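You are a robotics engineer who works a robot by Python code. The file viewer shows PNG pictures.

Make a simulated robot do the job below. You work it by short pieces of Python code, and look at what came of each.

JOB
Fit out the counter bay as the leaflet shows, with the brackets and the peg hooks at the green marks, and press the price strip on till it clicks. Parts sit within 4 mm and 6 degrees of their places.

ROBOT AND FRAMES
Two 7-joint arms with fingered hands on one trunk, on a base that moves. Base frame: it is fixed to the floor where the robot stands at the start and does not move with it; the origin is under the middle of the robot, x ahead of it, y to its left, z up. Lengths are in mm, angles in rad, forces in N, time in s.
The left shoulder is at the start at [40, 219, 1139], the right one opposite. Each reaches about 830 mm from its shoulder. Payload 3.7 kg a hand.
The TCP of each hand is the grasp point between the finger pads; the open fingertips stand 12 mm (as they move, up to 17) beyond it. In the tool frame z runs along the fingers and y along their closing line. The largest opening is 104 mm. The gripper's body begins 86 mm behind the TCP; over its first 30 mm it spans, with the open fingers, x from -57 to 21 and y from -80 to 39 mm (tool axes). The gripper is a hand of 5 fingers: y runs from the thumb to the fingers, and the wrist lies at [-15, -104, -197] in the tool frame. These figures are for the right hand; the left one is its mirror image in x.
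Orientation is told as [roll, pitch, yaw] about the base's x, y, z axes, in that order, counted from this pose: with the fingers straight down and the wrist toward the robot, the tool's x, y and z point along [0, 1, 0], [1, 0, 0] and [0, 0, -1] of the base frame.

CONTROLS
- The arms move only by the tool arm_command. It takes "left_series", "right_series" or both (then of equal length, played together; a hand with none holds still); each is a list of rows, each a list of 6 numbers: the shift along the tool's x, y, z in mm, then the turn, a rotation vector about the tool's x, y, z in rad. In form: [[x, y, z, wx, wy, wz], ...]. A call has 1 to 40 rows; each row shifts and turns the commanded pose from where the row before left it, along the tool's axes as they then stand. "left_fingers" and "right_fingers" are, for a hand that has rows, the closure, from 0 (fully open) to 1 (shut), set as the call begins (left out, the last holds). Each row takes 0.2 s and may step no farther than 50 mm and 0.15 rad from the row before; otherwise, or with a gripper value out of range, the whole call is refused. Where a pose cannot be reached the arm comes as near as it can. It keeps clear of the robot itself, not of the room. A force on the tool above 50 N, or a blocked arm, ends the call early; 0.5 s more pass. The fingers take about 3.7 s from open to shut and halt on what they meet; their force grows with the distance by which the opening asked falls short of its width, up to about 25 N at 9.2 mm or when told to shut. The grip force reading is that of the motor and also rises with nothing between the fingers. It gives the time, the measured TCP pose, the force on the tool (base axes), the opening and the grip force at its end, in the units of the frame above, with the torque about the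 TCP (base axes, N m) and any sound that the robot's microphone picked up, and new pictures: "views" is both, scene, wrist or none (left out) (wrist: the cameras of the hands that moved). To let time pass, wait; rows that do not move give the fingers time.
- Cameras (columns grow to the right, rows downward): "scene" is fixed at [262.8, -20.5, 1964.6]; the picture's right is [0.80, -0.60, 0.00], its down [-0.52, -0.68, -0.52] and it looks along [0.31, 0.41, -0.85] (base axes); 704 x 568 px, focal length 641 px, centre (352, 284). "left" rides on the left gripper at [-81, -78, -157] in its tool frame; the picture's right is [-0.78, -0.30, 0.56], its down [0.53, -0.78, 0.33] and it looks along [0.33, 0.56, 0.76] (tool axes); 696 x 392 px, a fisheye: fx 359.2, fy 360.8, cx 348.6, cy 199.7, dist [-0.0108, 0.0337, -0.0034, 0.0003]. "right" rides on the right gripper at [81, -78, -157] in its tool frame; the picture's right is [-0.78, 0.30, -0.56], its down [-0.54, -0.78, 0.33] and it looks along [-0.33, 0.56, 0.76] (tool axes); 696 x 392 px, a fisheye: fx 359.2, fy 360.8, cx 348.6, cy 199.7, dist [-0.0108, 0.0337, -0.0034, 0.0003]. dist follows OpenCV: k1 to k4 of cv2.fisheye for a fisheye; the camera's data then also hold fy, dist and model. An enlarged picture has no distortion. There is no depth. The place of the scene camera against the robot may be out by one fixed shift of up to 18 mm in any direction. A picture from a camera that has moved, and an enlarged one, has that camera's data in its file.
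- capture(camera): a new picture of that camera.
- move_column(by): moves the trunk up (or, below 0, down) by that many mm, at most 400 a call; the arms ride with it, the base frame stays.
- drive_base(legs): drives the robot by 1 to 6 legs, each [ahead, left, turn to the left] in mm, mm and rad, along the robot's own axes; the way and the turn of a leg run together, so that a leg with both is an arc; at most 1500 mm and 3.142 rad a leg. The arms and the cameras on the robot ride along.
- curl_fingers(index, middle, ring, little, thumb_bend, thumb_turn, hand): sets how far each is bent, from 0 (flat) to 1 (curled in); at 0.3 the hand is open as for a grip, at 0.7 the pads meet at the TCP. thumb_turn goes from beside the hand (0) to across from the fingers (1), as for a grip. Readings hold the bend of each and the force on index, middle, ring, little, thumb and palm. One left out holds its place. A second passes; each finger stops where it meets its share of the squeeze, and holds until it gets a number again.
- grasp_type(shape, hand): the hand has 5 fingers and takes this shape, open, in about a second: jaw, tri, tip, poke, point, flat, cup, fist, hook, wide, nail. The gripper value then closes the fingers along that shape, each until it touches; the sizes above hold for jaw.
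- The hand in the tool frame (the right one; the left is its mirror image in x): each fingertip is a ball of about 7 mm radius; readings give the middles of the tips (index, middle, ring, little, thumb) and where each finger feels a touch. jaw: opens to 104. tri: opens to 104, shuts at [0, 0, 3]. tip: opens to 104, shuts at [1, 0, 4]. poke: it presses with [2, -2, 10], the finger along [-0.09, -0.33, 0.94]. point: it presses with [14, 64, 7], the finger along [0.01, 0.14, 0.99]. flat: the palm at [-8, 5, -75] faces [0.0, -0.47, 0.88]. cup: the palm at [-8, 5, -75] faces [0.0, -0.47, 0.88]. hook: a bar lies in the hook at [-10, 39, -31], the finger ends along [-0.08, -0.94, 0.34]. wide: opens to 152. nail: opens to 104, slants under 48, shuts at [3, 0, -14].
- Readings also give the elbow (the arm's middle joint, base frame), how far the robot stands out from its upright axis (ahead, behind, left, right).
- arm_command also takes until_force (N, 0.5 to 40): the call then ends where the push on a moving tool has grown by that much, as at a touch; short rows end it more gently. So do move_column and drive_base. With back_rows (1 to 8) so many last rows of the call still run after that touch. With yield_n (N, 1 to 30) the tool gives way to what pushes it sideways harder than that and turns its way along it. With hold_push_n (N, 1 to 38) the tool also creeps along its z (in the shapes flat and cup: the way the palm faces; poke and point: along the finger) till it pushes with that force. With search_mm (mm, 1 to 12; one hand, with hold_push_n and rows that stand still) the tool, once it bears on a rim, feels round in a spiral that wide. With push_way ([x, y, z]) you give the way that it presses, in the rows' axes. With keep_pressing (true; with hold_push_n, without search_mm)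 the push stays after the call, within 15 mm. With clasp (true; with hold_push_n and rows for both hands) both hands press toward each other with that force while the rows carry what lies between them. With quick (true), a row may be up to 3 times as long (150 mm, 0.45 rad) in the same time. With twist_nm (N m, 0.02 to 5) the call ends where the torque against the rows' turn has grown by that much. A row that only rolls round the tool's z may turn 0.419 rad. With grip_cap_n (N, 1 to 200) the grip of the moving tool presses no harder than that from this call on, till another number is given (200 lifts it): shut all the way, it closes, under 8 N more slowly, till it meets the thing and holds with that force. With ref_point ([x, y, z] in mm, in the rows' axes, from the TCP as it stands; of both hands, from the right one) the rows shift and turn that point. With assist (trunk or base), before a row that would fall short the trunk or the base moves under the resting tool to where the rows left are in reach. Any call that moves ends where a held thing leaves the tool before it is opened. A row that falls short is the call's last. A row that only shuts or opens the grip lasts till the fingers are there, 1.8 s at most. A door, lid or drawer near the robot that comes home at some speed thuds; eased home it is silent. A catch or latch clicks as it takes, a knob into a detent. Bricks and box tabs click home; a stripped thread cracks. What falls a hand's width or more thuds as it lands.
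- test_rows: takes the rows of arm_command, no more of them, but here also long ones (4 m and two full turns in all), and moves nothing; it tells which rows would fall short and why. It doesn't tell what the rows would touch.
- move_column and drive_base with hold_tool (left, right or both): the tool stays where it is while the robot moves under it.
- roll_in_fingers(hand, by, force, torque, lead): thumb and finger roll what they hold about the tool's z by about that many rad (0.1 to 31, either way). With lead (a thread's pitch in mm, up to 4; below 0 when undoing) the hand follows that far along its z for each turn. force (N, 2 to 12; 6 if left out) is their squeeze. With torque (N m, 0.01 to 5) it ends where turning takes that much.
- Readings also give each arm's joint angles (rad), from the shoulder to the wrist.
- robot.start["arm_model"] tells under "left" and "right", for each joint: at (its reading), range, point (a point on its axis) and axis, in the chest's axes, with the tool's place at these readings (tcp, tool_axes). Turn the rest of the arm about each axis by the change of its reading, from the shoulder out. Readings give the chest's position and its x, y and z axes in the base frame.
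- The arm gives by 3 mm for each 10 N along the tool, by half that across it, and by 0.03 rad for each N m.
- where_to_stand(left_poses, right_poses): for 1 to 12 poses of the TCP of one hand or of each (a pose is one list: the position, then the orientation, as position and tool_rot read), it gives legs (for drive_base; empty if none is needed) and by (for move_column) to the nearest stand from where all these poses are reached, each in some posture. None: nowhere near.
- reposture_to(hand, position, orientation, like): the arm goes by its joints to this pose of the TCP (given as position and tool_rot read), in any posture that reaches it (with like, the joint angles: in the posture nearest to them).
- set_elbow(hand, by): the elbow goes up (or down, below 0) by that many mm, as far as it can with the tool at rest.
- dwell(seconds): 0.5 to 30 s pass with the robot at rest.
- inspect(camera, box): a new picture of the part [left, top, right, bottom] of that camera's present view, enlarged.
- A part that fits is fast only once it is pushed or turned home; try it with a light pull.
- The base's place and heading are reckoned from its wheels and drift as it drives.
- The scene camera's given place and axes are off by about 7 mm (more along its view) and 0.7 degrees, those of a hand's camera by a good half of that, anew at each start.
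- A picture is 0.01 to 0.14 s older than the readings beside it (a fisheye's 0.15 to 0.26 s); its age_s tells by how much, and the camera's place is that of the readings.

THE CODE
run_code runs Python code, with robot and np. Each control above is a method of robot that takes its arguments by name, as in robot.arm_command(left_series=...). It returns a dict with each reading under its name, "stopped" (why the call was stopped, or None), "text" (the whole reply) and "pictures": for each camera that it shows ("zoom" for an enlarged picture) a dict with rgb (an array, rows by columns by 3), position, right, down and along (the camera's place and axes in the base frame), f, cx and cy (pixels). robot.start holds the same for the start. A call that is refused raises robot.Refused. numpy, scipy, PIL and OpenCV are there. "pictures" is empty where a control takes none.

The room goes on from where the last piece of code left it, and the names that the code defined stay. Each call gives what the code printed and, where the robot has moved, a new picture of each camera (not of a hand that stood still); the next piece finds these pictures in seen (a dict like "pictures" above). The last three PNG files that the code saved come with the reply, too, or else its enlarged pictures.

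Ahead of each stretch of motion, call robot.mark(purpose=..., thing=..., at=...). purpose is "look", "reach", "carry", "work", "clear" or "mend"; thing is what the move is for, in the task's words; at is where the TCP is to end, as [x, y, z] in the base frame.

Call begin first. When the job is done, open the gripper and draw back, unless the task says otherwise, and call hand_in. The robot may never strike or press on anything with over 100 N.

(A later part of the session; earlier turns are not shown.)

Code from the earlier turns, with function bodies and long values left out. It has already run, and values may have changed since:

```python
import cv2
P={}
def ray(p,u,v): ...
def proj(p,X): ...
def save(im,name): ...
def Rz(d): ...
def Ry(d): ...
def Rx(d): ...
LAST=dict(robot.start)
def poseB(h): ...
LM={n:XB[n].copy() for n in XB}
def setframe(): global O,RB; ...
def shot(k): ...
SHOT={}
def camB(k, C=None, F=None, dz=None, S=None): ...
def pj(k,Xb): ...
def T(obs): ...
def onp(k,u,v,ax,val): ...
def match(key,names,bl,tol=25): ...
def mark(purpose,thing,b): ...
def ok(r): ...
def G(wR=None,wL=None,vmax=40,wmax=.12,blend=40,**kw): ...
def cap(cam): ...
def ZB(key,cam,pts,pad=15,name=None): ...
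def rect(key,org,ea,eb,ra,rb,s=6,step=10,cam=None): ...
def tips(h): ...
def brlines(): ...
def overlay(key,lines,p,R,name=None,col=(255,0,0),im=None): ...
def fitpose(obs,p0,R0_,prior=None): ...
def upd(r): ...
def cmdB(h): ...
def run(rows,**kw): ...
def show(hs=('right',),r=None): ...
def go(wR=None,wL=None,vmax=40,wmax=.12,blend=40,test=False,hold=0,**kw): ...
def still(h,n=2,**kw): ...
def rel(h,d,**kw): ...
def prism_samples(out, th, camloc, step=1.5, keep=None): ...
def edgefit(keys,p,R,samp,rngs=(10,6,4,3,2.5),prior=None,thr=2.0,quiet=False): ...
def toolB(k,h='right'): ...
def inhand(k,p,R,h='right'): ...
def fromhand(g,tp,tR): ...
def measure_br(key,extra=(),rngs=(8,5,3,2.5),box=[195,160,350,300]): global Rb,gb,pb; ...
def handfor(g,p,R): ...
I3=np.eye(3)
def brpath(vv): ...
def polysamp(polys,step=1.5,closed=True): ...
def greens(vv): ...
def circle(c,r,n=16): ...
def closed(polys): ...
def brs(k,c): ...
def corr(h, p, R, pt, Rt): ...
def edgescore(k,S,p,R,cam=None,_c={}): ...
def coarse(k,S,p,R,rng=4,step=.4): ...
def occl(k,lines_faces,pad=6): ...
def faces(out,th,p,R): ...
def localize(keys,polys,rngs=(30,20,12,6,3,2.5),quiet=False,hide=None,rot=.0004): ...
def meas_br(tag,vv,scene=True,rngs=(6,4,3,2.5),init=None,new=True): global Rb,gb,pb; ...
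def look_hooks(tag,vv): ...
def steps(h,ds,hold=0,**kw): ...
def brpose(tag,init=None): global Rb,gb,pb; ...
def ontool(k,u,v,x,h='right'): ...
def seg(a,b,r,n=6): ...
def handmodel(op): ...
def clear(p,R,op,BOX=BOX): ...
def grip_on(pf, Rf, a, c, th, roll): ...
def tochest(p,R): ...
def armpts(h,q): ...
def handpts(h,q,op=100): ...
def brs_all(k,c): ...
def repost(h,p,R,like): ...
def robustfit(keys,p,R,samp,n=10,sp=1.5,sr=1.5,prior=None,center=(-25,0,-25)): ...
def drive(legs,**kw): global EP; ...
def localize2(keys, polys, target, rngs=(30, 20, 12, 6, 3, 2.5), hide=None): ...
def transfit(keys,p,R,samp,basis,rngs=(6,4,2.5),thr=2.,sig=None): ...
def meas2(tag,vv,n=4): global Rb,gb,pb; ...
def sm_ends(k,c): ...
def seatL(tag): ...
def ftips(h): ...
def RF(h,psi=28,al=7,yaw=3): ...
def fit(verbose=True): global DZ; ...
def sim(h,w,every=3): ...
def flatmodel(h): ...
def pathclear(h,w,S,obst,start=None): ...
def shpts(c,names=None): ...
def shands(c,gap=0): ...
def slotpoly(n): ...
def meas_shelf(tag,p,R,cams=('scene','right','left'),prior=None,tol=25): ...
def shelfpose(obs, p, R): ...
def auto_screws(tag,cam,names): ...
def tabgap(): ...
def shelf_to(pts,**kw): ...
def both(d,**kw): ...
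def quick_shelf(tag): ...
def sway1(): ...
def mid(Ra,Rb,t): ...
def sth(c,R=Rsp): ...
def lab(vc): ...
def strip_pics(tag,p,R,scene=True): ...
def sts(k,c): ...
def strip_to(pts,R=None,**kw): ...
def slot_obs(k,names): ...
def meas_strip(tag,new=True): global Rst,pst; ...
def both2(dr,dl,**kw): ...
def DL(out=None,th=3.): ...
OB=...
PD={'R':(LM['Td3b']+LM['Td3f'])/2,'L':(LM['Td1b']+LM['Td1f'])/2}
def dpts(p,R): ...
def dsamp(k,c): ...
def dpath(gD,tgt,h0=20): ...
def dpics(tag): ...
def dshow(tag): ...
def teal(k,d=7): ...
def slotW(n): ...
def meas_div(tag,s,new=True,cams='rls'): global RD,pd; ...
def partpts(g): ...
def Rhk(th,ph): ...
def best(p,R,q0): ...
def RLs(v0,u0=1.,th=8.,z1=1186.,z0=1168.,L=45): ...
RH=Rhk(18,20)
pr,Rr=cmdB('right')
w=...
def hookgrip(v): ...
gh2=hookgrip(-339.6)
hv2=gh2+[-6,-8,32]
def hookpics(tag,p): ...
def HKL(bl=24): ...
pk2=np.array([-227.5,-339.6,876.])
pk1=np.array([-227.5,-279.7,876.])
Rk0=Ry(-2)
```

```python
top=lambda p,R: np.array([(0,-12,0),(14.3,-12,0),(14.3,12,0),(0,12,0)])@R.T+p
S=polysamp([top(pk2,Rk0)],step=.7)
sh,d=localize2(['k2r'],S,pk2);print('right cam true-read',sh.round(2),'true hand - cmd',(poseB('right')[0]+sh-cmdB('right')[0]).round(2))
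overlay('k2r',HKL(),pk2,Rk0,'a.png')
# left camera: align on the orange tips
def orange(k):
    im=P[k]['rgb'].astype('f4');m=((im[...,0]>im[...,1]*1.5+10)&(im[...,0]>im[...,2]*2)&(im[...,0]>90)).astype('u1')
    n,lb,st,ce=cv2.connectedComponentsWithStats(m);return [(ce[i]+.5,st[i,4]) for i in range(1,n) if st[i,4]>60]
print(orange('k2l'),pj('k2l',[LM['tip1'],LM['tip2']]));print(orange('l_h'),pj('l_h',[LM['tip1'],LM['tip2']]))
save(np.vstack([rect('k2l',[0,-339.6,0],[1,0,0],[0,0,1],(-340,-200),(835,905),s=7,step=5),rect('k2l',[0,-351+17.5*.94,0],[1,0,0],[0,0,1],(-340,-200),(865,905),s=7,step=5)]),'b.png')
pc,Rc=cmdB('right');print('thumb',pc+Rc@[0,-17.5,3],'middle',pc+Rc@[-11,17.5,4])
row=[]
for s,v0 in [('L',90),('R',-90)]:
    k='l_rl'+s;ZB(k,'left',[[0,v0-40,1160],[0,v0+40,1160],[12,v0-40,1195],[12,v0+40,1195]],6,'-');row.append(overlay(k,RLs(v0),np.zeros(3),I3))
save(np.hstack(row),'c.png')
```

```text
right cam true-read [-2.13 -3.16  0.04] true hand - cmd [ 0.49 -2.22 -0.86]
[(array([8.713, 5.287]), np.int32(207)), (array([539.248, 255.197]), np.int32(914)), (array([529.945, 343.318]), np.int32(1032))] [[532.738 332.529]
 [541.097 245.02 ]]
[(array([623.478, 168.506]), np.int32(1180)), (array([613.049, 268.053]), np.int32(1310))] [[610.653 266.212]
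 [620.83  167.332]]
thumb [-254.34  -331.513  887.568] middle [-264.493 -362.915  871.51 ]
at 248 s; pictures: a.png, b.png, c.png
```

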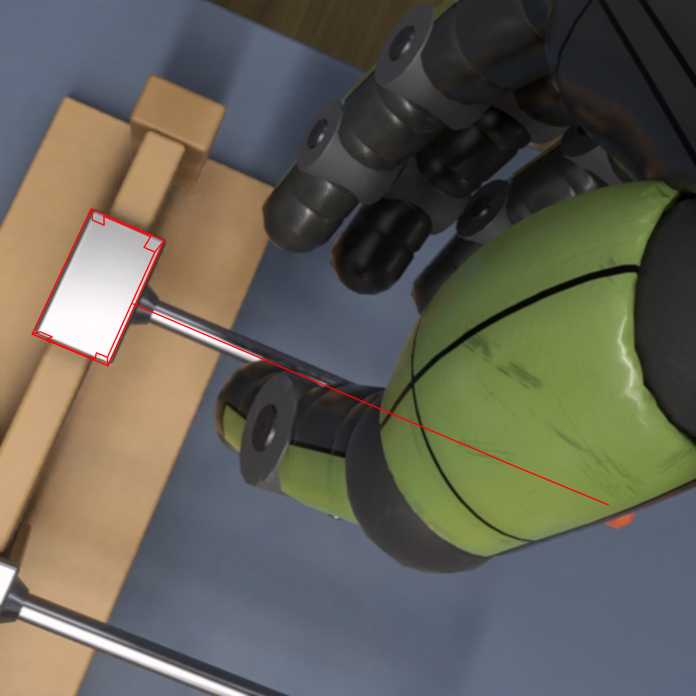

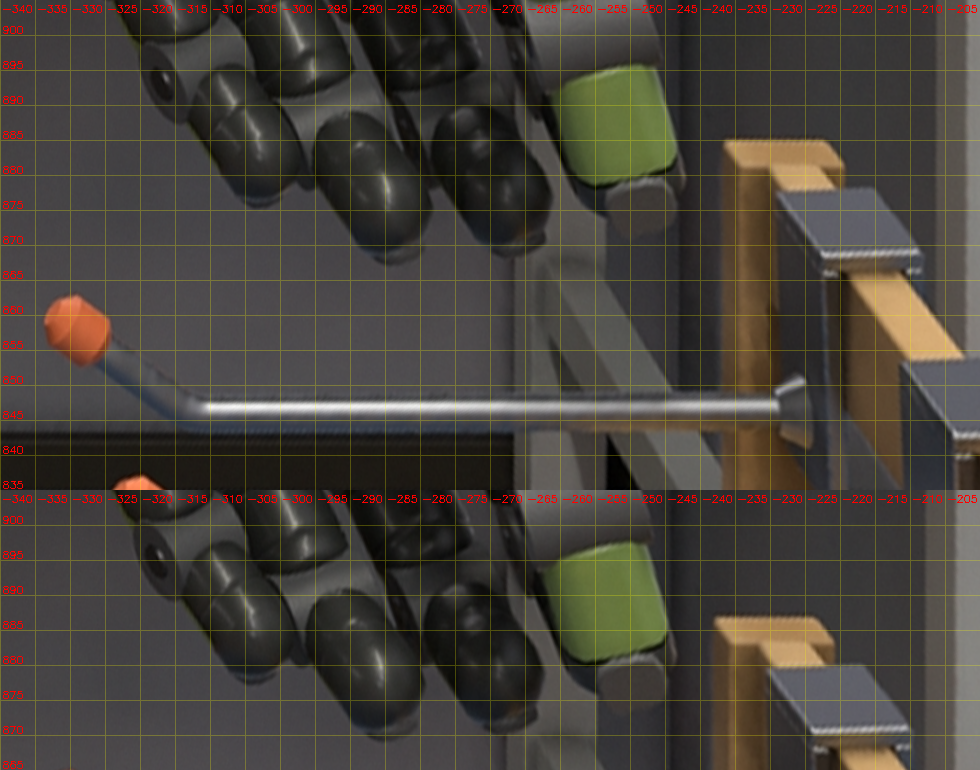

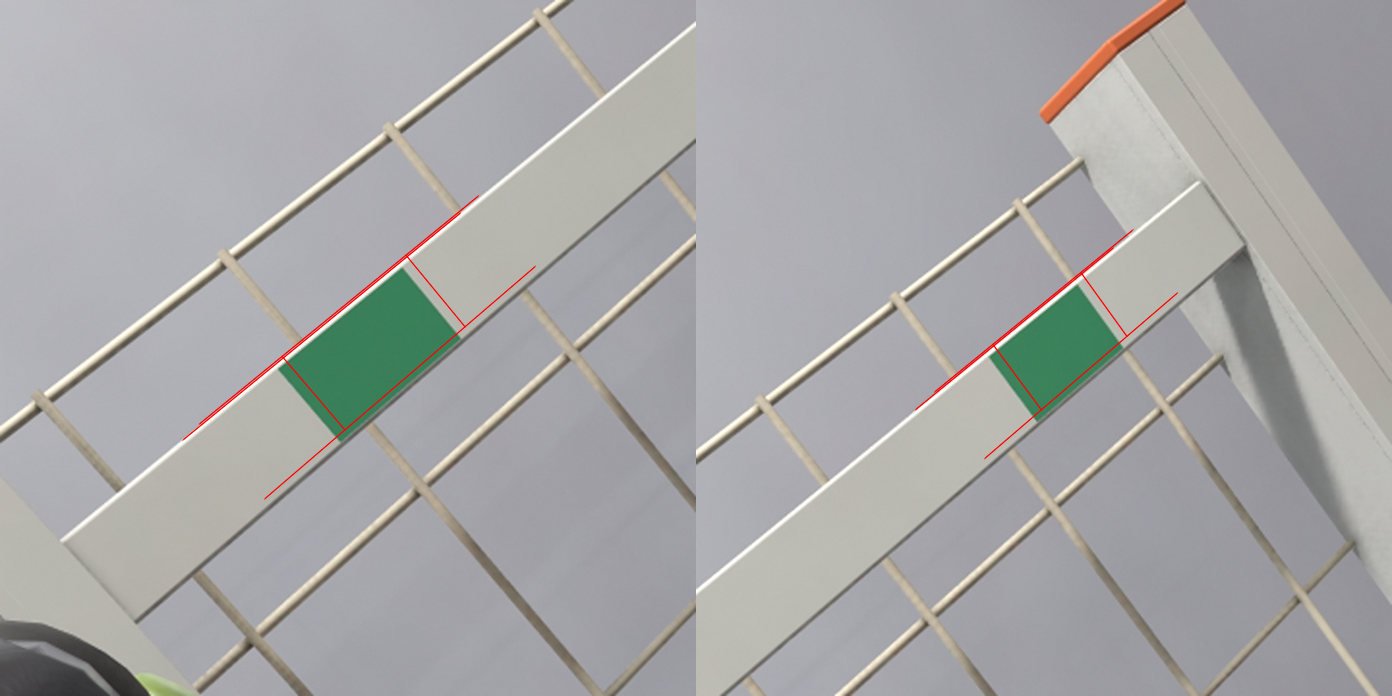

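```python
HOFF=np.array([-.8,1.9,1.2])
r=G([(gh2+HOFF,RH)],vmax=12,hold=3,right_fingers=0.85);tips('right')
def rodcheck(tag,pk):
    hookpics(tag,pk)
    sh,d=localize2([tag+'r'],polysamp([top(pk,Rk0)],step=.7),pk);p,R=poseB('right');print('rod in tool (right cam)',((np.array([-248,pk[1],848.6])-p-sh)@R).round(2))
    localize2([tag+'l'],polysamp([top(pk,Rk0),np.array([(0,12,0),(0,12,-37),(0,-12,-37),(0,-12,0)])@Rk0.T+pk],step=.7),pk)
    overlay(tag+'r',HKL(),pk,Rk0,'a.png')
    im=overlay(tag+'l',HKL(),pk,Rk0);cam=camB(tag+'l')
    for t in LAST['right_fingertips']:
        c=p+sh+R@np.array(t);ci=[c+7*(np.cos(a)*cam['right']+np.sin(a)*cam['down']) for a in np.linspace(0,6.283,40)];overlay(tag+'l',[ci],np.zeros(3),I3,im=im,col=(255,255,0))
    save(im,'b.png')
rodcheck('k2g',pk2)
```

```text
t 249.2 stopped: None []
  right p [-249.5 -337.8  851.9] err [ 0.6  1.2 -1.6] rpy [ 18.3  20.2 -89.6] F [ 0.3  0.1 -0.4] M [0.02 0.05 0.02] w 15.0 ff [0.1, 0.0, 0.1, 0.0, 0.0, 0.1] q [ 1.46  1.38 -2.02  1.38  1.24 -0.79  1.97]
right [[6.3, 14.5, 3.1], [-10.9, 15.1, 4.1], [-28.3, 16.4, -0.2], [-42.0, 16.4, -12.4], [-0.5, -14.7, 2.9]] [0.64, 0.64, 0.64, 0.64, 0.64, 1.0] 0.0 {}
rod in tool (right cam) [0.75 3.63 2.42]
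at 249 s; pictures: scene, right, a.png, b.png
```

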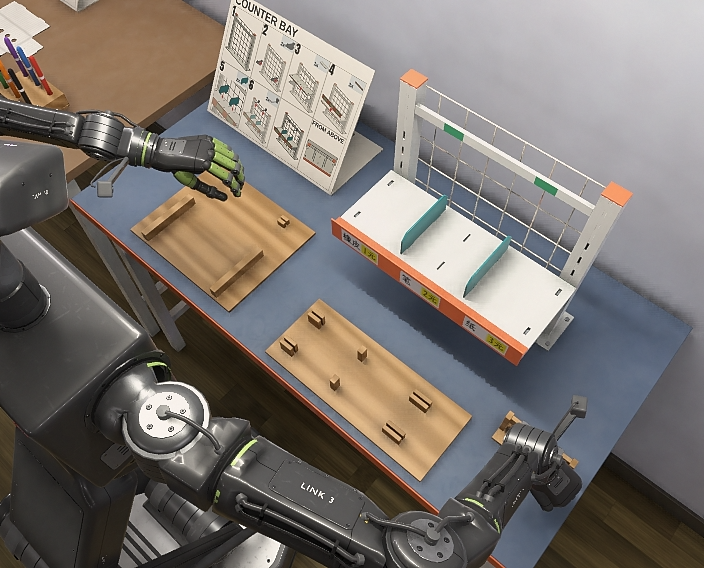

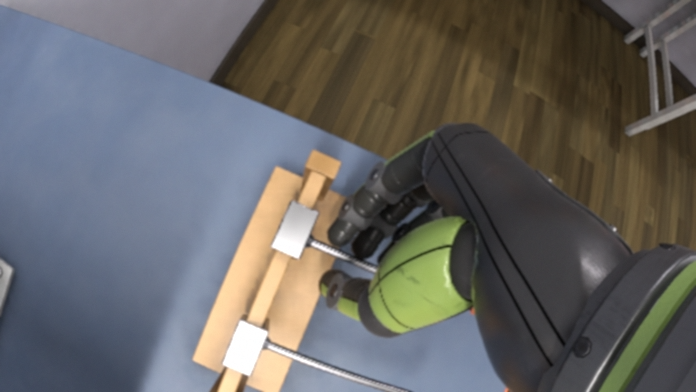

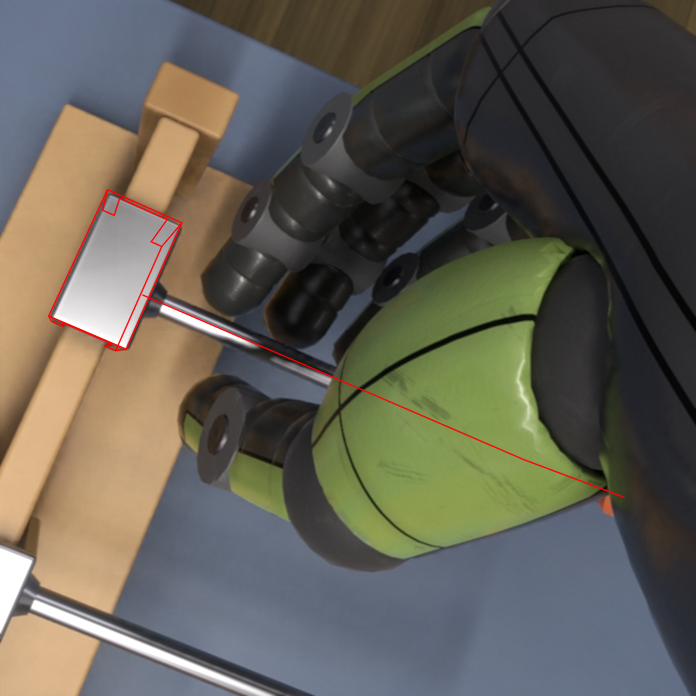

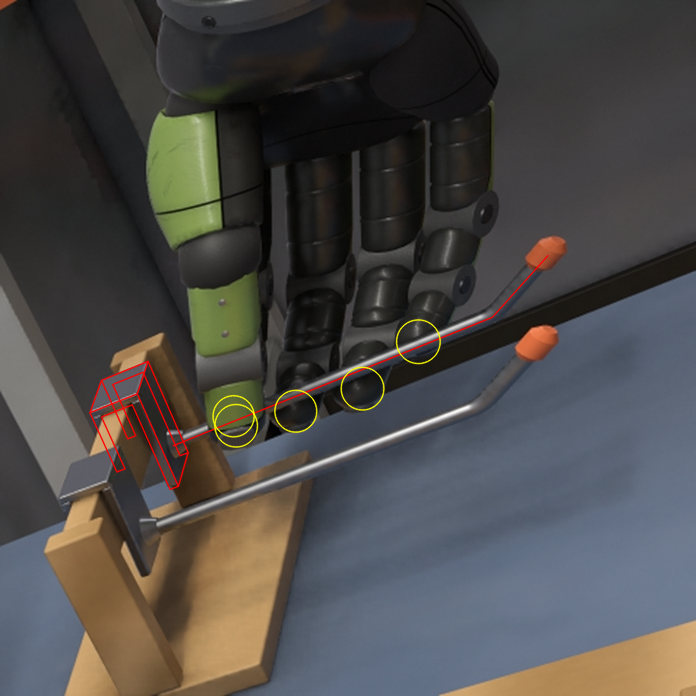

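```python
r=run({'right':[[0,1.4,-.8],[0,1.3,-.8]]+[[0.]*6]*3},right_fingers=0.89);tips('right')
rodcheck('k2h',pk2)
```

```text
Traceback (most recent call last):
  File "code154", line 1, in <module>
    r=run({'right':[[0,1.4,-.8],[0,1.3,-.8]]+[[0.]*6]*3},right_fingers=0.89);tips('right')
  File "code39", line 5, in run
    r=upd(robot.arm_command(**{h+'_series':rows[h] for h in rows},**kw))
          ~~~~~~~~~~~~~~~~~^^^^^^^^^^^^^^^^^^^^^^^^^^^^^^^^^^^^^^^^^^^^
Refused: a row must be a list of 6 entries
at 249 s; pictures: none, as the robot has not moved
```

```python
r=run({'right':[[0,1.4,-.8,0,0,0],[0,1.3,-.8,0,0,0]]+[[0.]*6]*3},right_fingers=0.88);tips('right')
rodcheck('k2h',pk2)
```

```text
t 250.3 stopped: None []
  right p [-251.3 -341.5  852.5] err [-0.7  0.6 -1.5] rpy [ 18.3  20.1 -89.7] F [ 0.2  0.4 -0.1] M [ 0.01 -0.05 -0.01] w 12.8 ff [0.1, 0.1, 0.0, 0.1, 0.0, 0.1] q [ 1.46  1.38 -2.02  1.37  1.24 -0.79  1.96]
right [[6.1, 13.2, 3.9], [-11.2, 14.3, 4.1], [-28.5, 14.4, -0.1], [-42.8, 16.1, -11.6], [0.4, -15.1, 3.3]] [0.66, 0.65, 0.65, 0.65, 0.65, 1.0] 0.0 {}
rod in tool (right cam) [2.68 0.81 4.77]
at 250 s; pictures: scene, a.png, b.png
```

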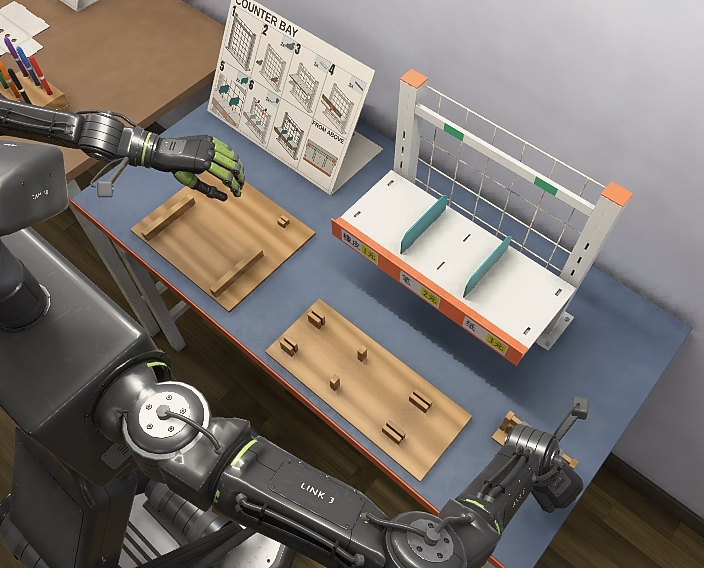

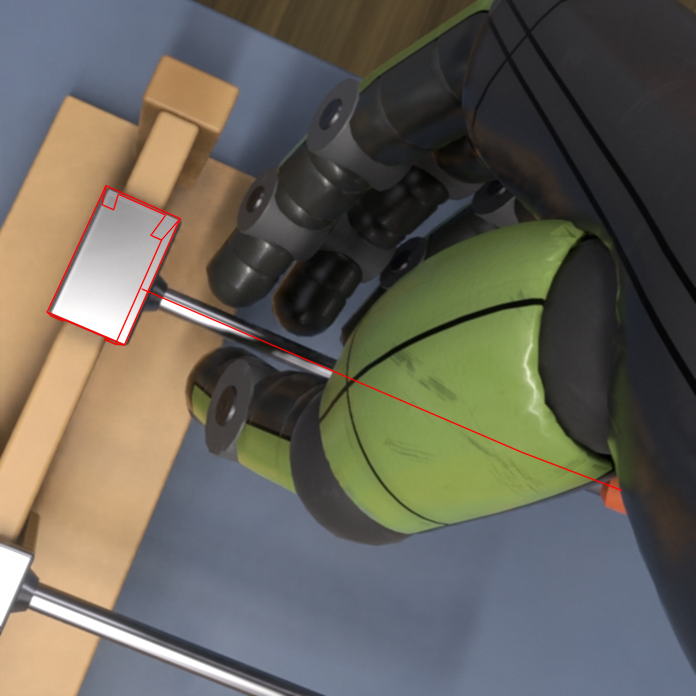

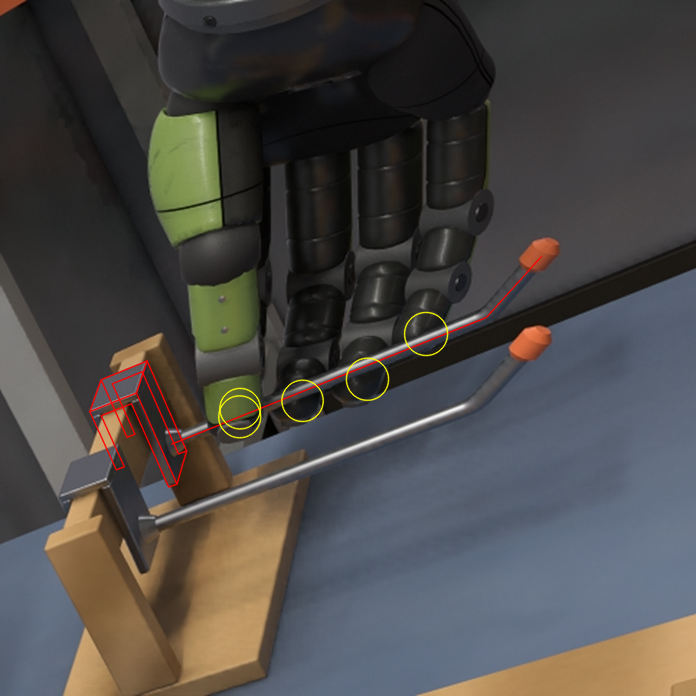

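```python
r=upd(robot.curl_fingers(hand='right',index=0.71,middle=0.71,thumb_bend=0.71));show(['right'],r);tips('right')
rodcheck('k2i',pk2)
```

```text
t 251.6 stopped: None []
  right p [-251.3 -341.5  852.6] err [-0.7  0.6 -1.4] rpy [ 18.3  20.1 -89.6] F [-0.2  0.4  0.4] M [-0.   -0.02  0.02] w 2.6 ff [2.6, 3.1, 0.0, 0.0, 5.4, 0.0] q [ 1.46  1.38 -2.02  1.37  1.24 -0.79  1.96]
right [[5.7, 7.4, 4.0], [-11.2, 7.3, 3.7], [-28.5, 14.4, -0.1], [-42.8, 16.1, -11.6], [0.7, -8.1, 3.4]] [0.69, 0.7, 0.65, 0.65, 0.7, 1.0] 5.8 {'right_touch': [[5.5, 3.2, 5.0], [-10.3, 2.1, 0.4], None, None, [0.3, -1.6, 2.6]]}
rod in tool (right cam) [3.06 0.96 4.91]
at 252 s; pictures: scene, right, a.png, b.png
```

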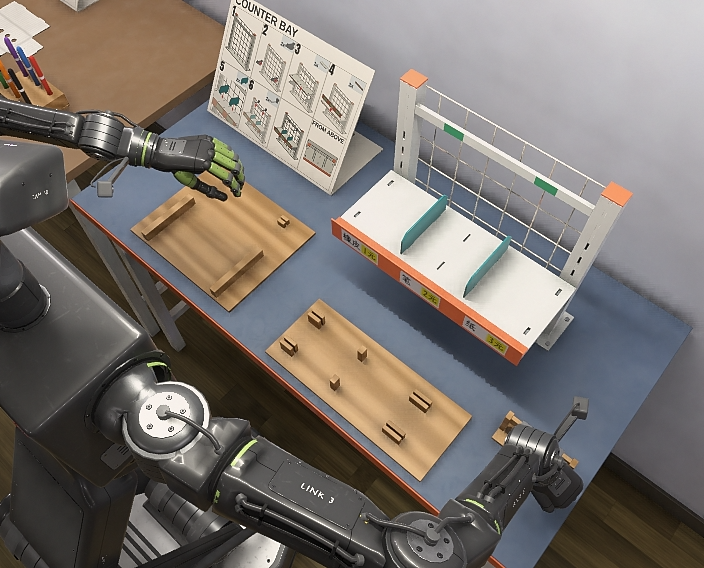

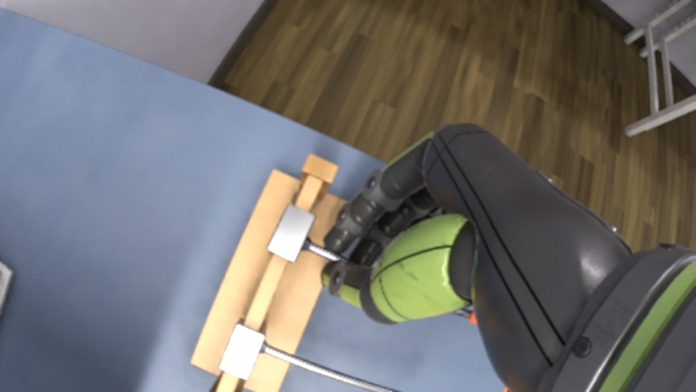

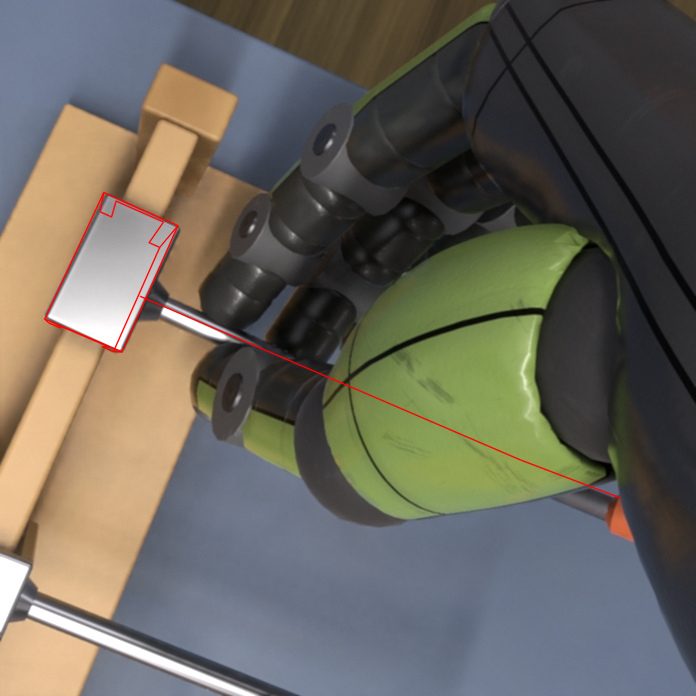

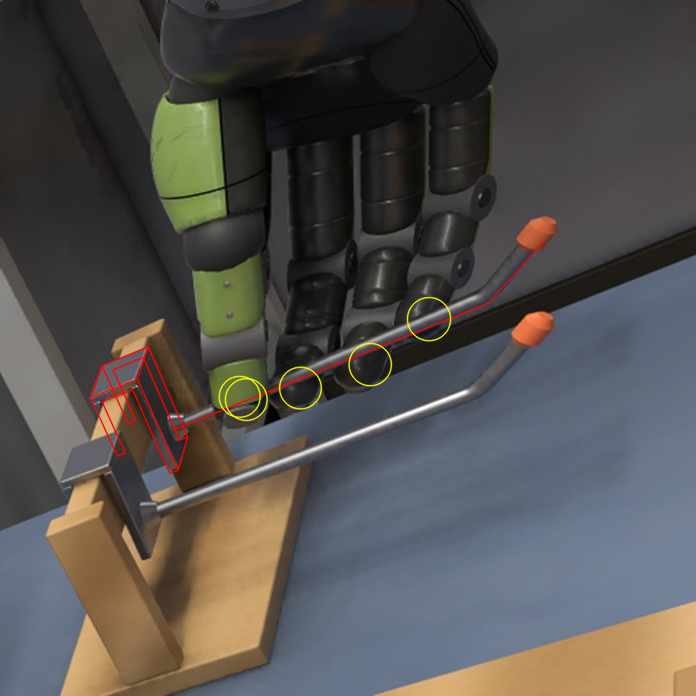

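```python
r=upd(robot.curl_fingers(hand='right',index=0.735,middle=0.735,thumb_bend=0.735));show(['right'],r);tips('right')
mark('carry','peg hook',[-24,90,1166])
def lift_hook(pk,H=36):
    w=[corr('right',pk,Rk0,pk+[0,0,6],Ry(-.5)),corr('right',pk,Rk0,pk+[0,0,H],Ry(-.5))]
    return G(w,vmax=5,wmax=.03,blend=4,hold=3,until_force=2.5)
r=lift_hook(pk2);tips('right')
pk=pk2+[0,0,poseB('right')[0][2]-853];Rk=Ry(-.5)
hookpics('k2j',pk)
for c,n in zip('rl','ab'): overlay('k2j'+c,HKL(),pk,Rk,n+'.png')
```

```text
t 252.5 stopped: None []
  right p [-251.2 -341.2  852.8] err [-0.7  0.9 -1.2] rpy [ 18.3  20.1 -89.6] F [-0.  -0.   0.6] M [-0.02 -0.03  0.02] w 1.8 ff [4.4, 4.5, 0.0, 0.0, 9.4, 0.1] q [ 1.46  1.38 -2.02  1.37  1.24 -0.79  1.96]
right [[5.7, 7.4, 4.0], [-11.7, 6.9, 3.9], [-28.5, 14.4, -0.1], [-42.8, 16.1, -11.6], [0.0, -6.6, 1.5]] [0.68, 0.7, 0.65, 0.65, 0.69, 1.0] 9.5 {'right_touch': [[6.0, 4.0, 4.9], [-9.8, 1.8, -0.5], None, None, [-1.7, -1.3, 2.9]]}
t 253.7 stopped: stopped in row 4 (right hand): the force on the tool changed by as much as was asked; the commanded pose now lies on the row's line, as far along as the tool got ["stopped in row 4 (right hand): the force on the tool changed by as much as was asked; the commanded pose now lies on the row's line, as far along as the tool got"]
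  right p [-250.8 -341.3  855.7] err [0. 0. 0.] rpy [ 17.3  20.1 -90. ] F [ 0.3  0.4 -0.1] M [ 0.02  0.01 -0.02] w 1.8 ff [4.4, 4.5, 0.0, 0.1, 8.7, 0.0] q [ 1.46  1.38 -2.01  1.36  1.26 -0.82  1.93]
right [[6.5, 8.8, 4.0], [-11.5, 8.1, 3.4], [-28.5, 14.4, -0.1], [-42.8, 16.1, -11.6], [-1.3, -5.7, 2.7]] [0.68, 0.7, 0.65, 0.65, 0.69, 1.0] 8.6 {'right_touch': [[6.3, 4.1, 6.6], [-11.3, 2.9, 0.5], None, None, [-0.6, -1.0, 3.8]]}
at 254 s; pictures: scene, right, a.png, b.png
```

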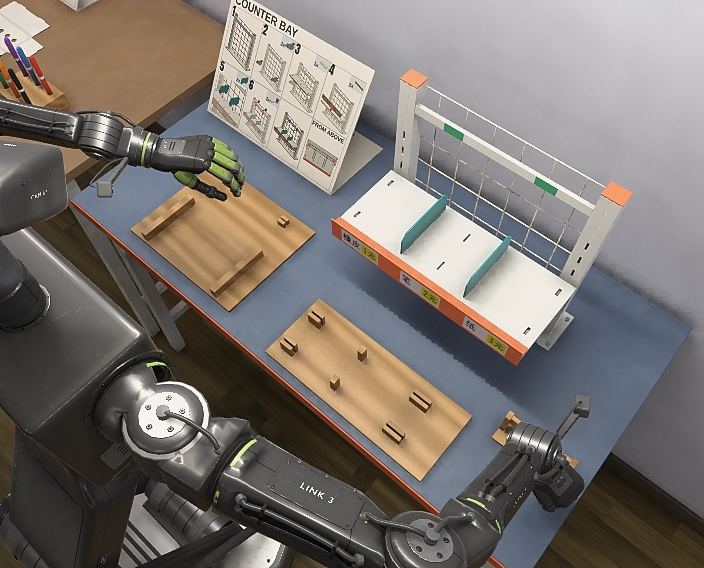

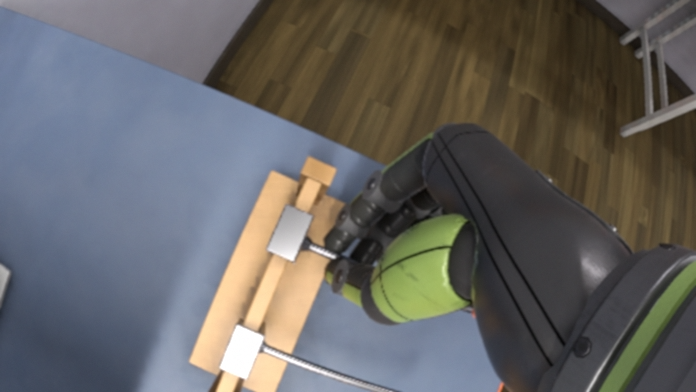

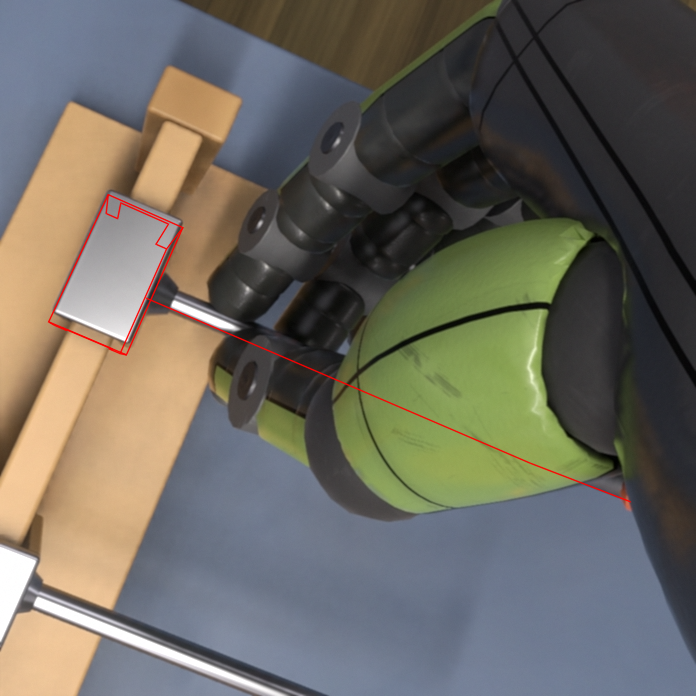

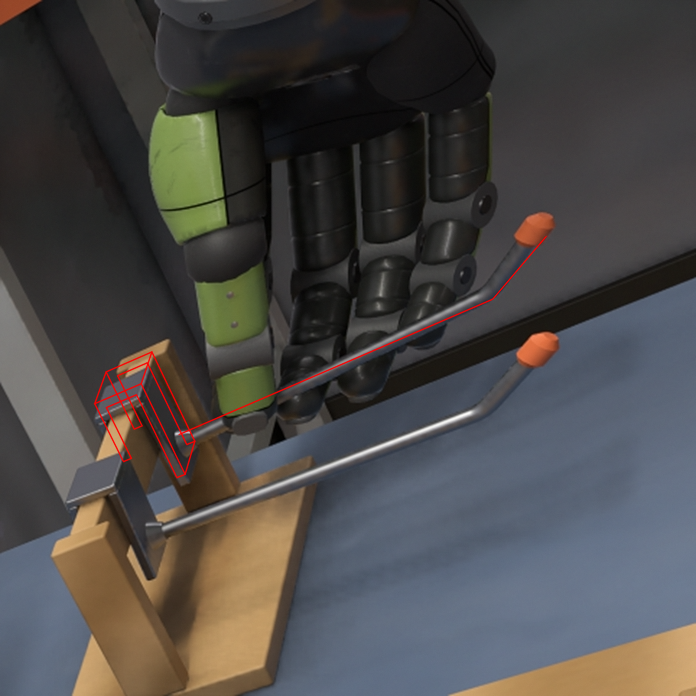

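```python
ROD=np.array([(-5,0,-27.2),(-86,0,-24.6),(-99,0,-15.2)]);TIPM=np.array([-103.6,0,-12.2])
def hsamp(cam,c,rodrange=(-86,-5)):
    S=[]
    def line(a,b,st=.8):
        a,b=np.array(a,float),np.array(b,float);L=np.linalg.norm(b-a);m=max(2,int(L/st))
        for t in (np.arange(m)+.5)/m: S.append(np.r_[a+t*(b-a),(b-a)/L])
    T4=[(0,-11.8,0),(14.2,-11.8,0),(14.2,11.8,0),(0,11.8,0)]
    for i in range(4): line(T4[i],T4[(i+1)%4])
    if c[0]<-40:
        line((0,11.8,0),(0,11.8,-37));line((0,-11.8,0),(0,-11.8,-37));line((0,11.8,-37),(0,-11.8,-37))
    d=ROD[1]-ROD[0];d/=np.linalg.norm(d)
    for t in np.arange(0,1,1/80):
        q=ROD[0]+t*(ROD[1]-ROD[0])
        if any(a<=q[0]<=b for a,b in np.reshape(rodrange,(-1,2))):
            n=np.cross(d,c-q);n/=np.linalg.norm(n)
            for s in (-1,1): S.append(np.r_[q+s*2.5*n,d])
    return np.array(S)
def tipprior(k,p,R,w=3.):
    q=pj(k,[p+R@TIPM])[0];o=min(orange(k),key=lambda a:np.linalg.norm(a[0]-q))[0];cam=camB(k)
    return lambda p,R:w*(proj(cam,[p+R@TIPM])[0]-o)
# resting hooks, from the scene picture and the earlier left picture
REST={}
for n,p in [(1,pk1),(2,pk2)]:
    pr1,pr2=tipprior('s_h',p,Rk0),tipprior('l_h',p,Rk0)
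    REST[n]=edgefit(['s_h','l_h'],p,Rk0,lambda k,c:hsamp(P[k]['cam'],c),rngs=(5,3,2.5),prior=lambda p,R:np.r_[pr1(p,R),pr2(p,R)])
def world(S,p,R): return np.c_[S[:,:3]@R.T+p,S[:,3:]@R.T]
def loc_on_hook(k,p,R):
    return localize2([k],world(hsamp(P[k]['cam'],(camB(k)['position']-p)@R),p,R),p)[0]
print(loc_on_hook('k2jl',*REST[1]))
ZB('k2jr','right',[pk1+[16,14,0],pk1+[-60,14,-27],pk2+[16,-14,0],pk2+[-105,0,-12]],6,'-');print(loc_on_hook('k2jr',*REST[1]))
def held(k,c): return hsamp(P[k]['cam'],c,{'left':[(-86,-36),(-12,-5)],'right':(-16,-5),'scene':(-86,-70)}[P[k]['cam']])
pk,Rk=edgefit(['k2jr','k2jl'],pk2+[0,0,1],Ry(2),held,rngs=(8,5,3,2.5),prior=tipprior('k2jl',pk2,Ry(2)))
for c,n in zip('rl','ab'): overlay('k2j'+c,HKL(),pk,Rk,n+'.png',im=overlay('k2j'+c,HKL(),*REST[1],col=(0,255,0)))
```

```text
n [373, 357] med 0.33 p [-227.69 -279.88  875.9 ] rpy [ 0.24 -2.09 -0.05] sd [0.05 0.05 0.05] [0.14 0.05 0.05]
 n [367, 354] med 0.33 p [-227.95 -339.83  875.63] rpy [ 0.37 -2.79  0.05] sd [0.05 0.05 0.05] [0.14 0.06 0.05]
[-1.865 -1.623  2.543]
[0.258 0.329 0.032]
 n [107, 277] med 0.41 p [-227.08 -340.67  876.67] rpy [-1.4   2.37 -1.5 ] sd [0.04 0.07 0.05] [0.2  0.08 0.16]
at 254 s; pictures: a.png, b.png
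```

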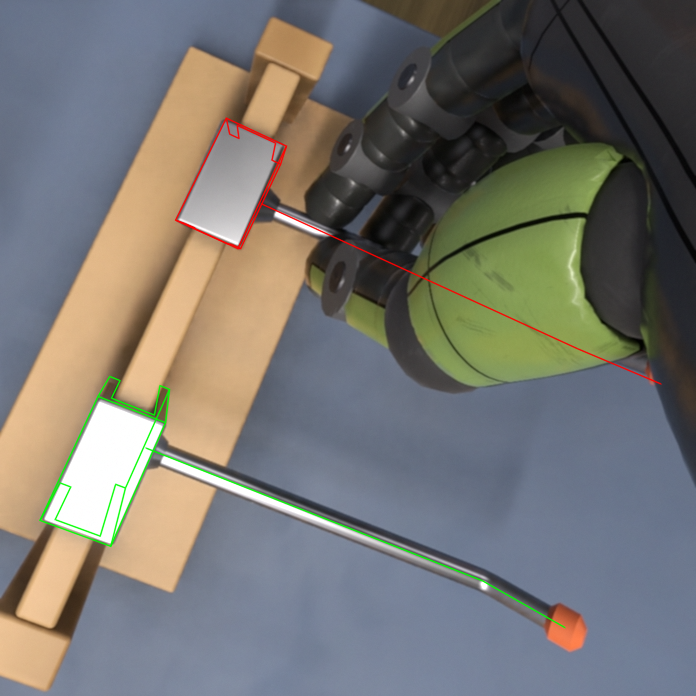

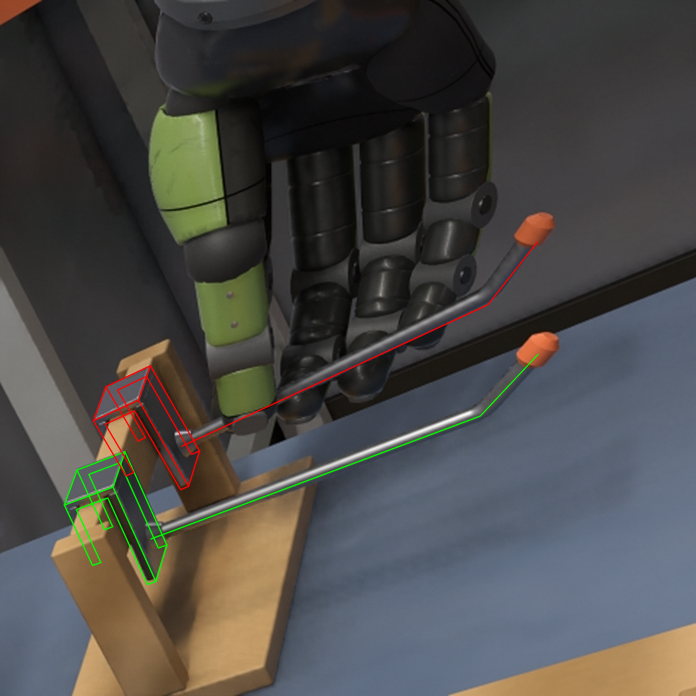

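```python
CB=np.array([7.1,0,-13.])
def hk_at(c,R): return np.array(c)-R@CB,R
cb=REST[2][0]+REST[2][1]@CB;print(cb,pk+Rk@CB)
cb[1]=(pk+Rk@CB)[1]
w=[corr('right',pk,Rk,*hk_at(cb+[0.3,0,2.5],Ry(-1.8))),corr('right',pk,Rk,*hk_at(cb+[0.3,0,12],Ry(-2.6)))]
r=G(w,vmax=3.5,wmax=.03,blend=3,hold=3,until_force=3);tips('right')
def meas_held(tag,p,R,n=1):
    hookpics(tag,p);ZB(tag+'r','right',[pk1+[16,14,0],pk1+[-60,14,-27],p+[16,-14,0],p+[-105,0,-12]],6,'-')
    k=tag+'l';cam=camB(k);SHOT.pop(shot(k),None);o=min(orange(k),key=lambda a:np.linalg.norm(a[0]-pj(k,[REST[n][0]+REST[n][1]@TIPM])[0]))[0]
    X=REST[n][0]+REST[n][1]@TIPM;c,d=ray(camB(k),*o);d=d/np.linalg.norm(d);e=X-(c+d*((X-c)@d));SHOT[shot(k)]=np.r_[np.stack([cam['right'],cam['down'],cam['along']])@e,0,0,0]
    loc_on_hook(tag+'r',*REST[n])
    p,R=edgefit([tag+'r',k],p,R,held,rngs=(10,6,4,3,2.5),prior=tipprior(k,p,R))
    for c,nm in zip('rl','ab'): overlay(tag+c,HKL(),p,R,nm+'.png',im=overlay(tag+c,HKL(),*REST[n],col=(0,255,0)))
    return p,R
pk,Rk=meas_held('k2k',*hk_at(cb+[0.3,0,12+poseB('right')[0][2]-w[-1][0][2]],Ry(-2.6)));print(pk+Rk@CB-cb)
```

```text
[-220.223 -339.739  862.991] [-220.529 -341.162  863.39 ]
t 256.1 stopped: stopped in row 9 (right hand): the force on the tool changed by as much as was asked; the commanded pose now lies on the row's line, as far along as the tool got ["stopped in row 9 (right hand): the force on the tool changed by as much as was asked; the commanded pose now lies on the row's line, as far along as the tool got"]
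  right p [-249.9 -341.9  863.4] err [0. 0. 0.] rpy [ 21.8  21.1 -87.3] F [-3.4  1.1 -0.6] M [ 0.01 -0.03  0.  ] w 1.9 ff [4.5, 4.8, 0.0, 0.1, 8.5, 0.1] q [ 1.46  1.42 -1.99  1.4   1.25 -0.74  1.92]
right [[6.0, 9.4, 3.9], [-12.5, 6.8, 2.6], [-28.5, 14.4, -0.1], [-42.8, 16.1, -11.6], [-1.3, -5.7, 2.7]] [0.68, 0.7, 0.65, 0.65, 0.72, 1.0] 8.5 {'right_touch': [[6.6, 5.3, 5.8], [-9.8, 2.6, 1.0], None, None, [-2.2, -1.4, 2.5]]}
 n [105, 284] med 0.61 p [-226.66 -345.27  883.31] rpy [ 6.05  1.26 -0.23] sd [0.05 0.05 0.07] [0.21 0.08 0.18]
[ 0.378 -2.766  7.237]
at 256 s; pictures: scene, right, a.png, b.png
```

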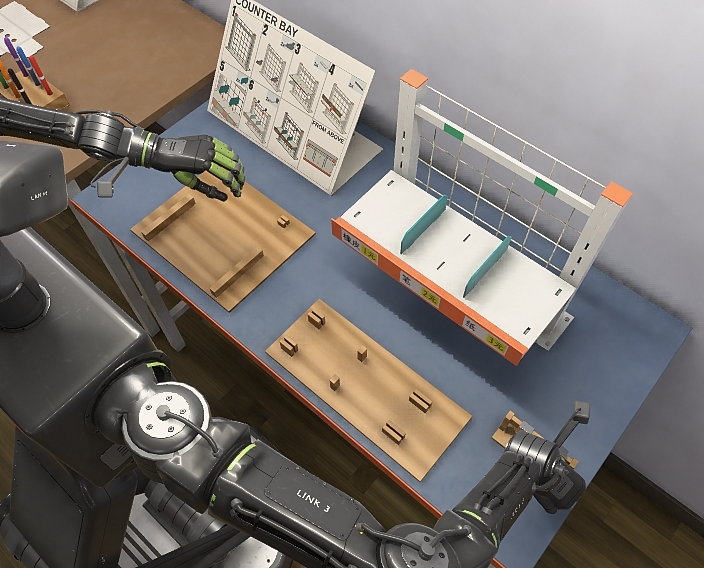

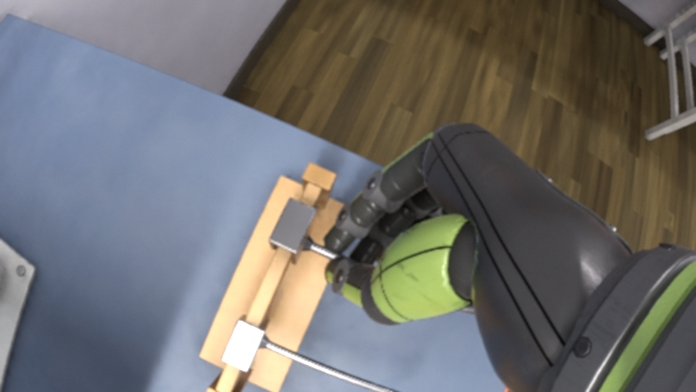

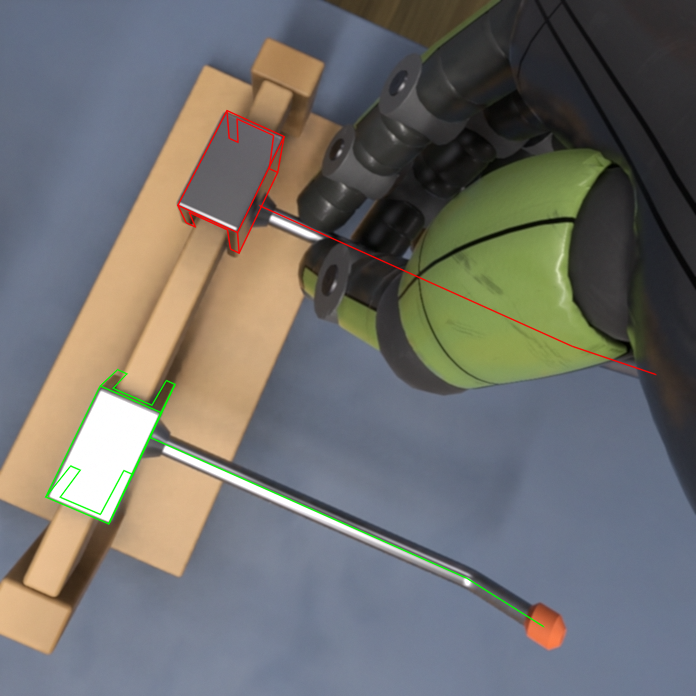

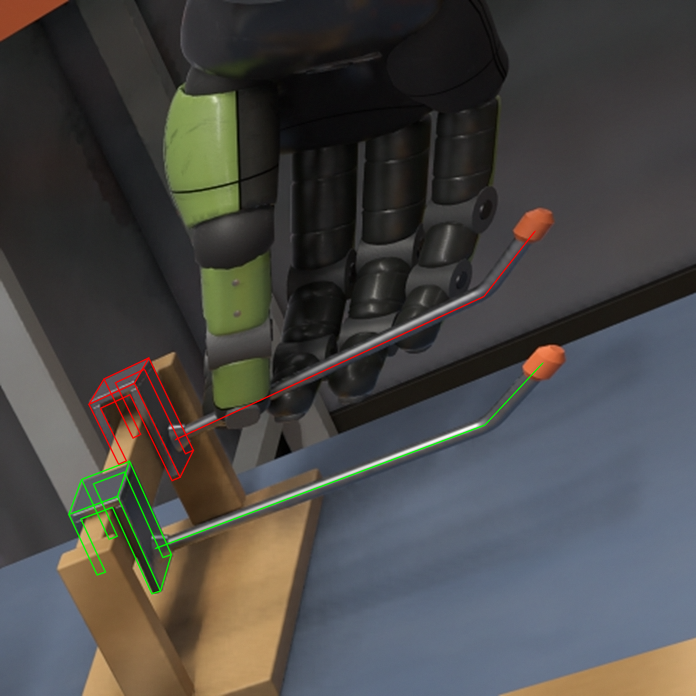

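```python
r=steps('right',[[-.6,0,1.5],[-.2,0,3],[0,0,4],[0,0,4.5],[0,0,4.5],[0,0,4.5],[0,0,3],[0,0,2]],hold=3,until_force=4.5);tips('right')
g_prev=inhand('k2kr',pk,Rk)
pk,Rk=meas_held('k2m',*fromhand(g_prev,*poseB('right')));print(pk+Rk@CB-cb)
ZB('k2ml2','left',[pk+[-25,12,-45],pk+[22,12,-45],pk+[22,-12,5],pk+[-25,-12,5]],4,'c.png');
```

```text
t 257.7 stopped: stopped in row 6 (right hand): the held thing left the tool; the commanded pose is now the measured one ['stopped in row 6 (right hand): the held thing left the tool; the commanded pose is now the measured one']
  right p [-248.9 -341.4  885.7] err [0. 0. 0.] rpy [ 21.7  21.1 -87.2] F [0.2 0.3 1.5] M [ 0.04 -0.02  0.  ] w 0.1 ff [0.0, 0.1, 0.0, 0.1, 0.0, 0.1] q [ 1.49  1.46 -1.95  1.44  1.25 -0.82  1.9 ]
right [[5.0, 8.2, 3.9], [-11.2, 5.7, 2.4], [-28.5, 14.4, -0.1], [-42.8, 16.1, -11.6], [-0.7, 0.0, 0.1]] [0.69, 0.71, 0.65, 0.65, 0.73, 1.0] 0.1 {}
 n [29, 88] med 0.35 p [-225.91 -343.49  908.27] rpy [ 1.49 -0.64  0.68] sd [0.15 0.08 0.12] [0.4  0.19 0.59]
[ 1.554 -1.908 32.367]
at 258 s; pictures: scene, right, a.png, b.png, c.png
```

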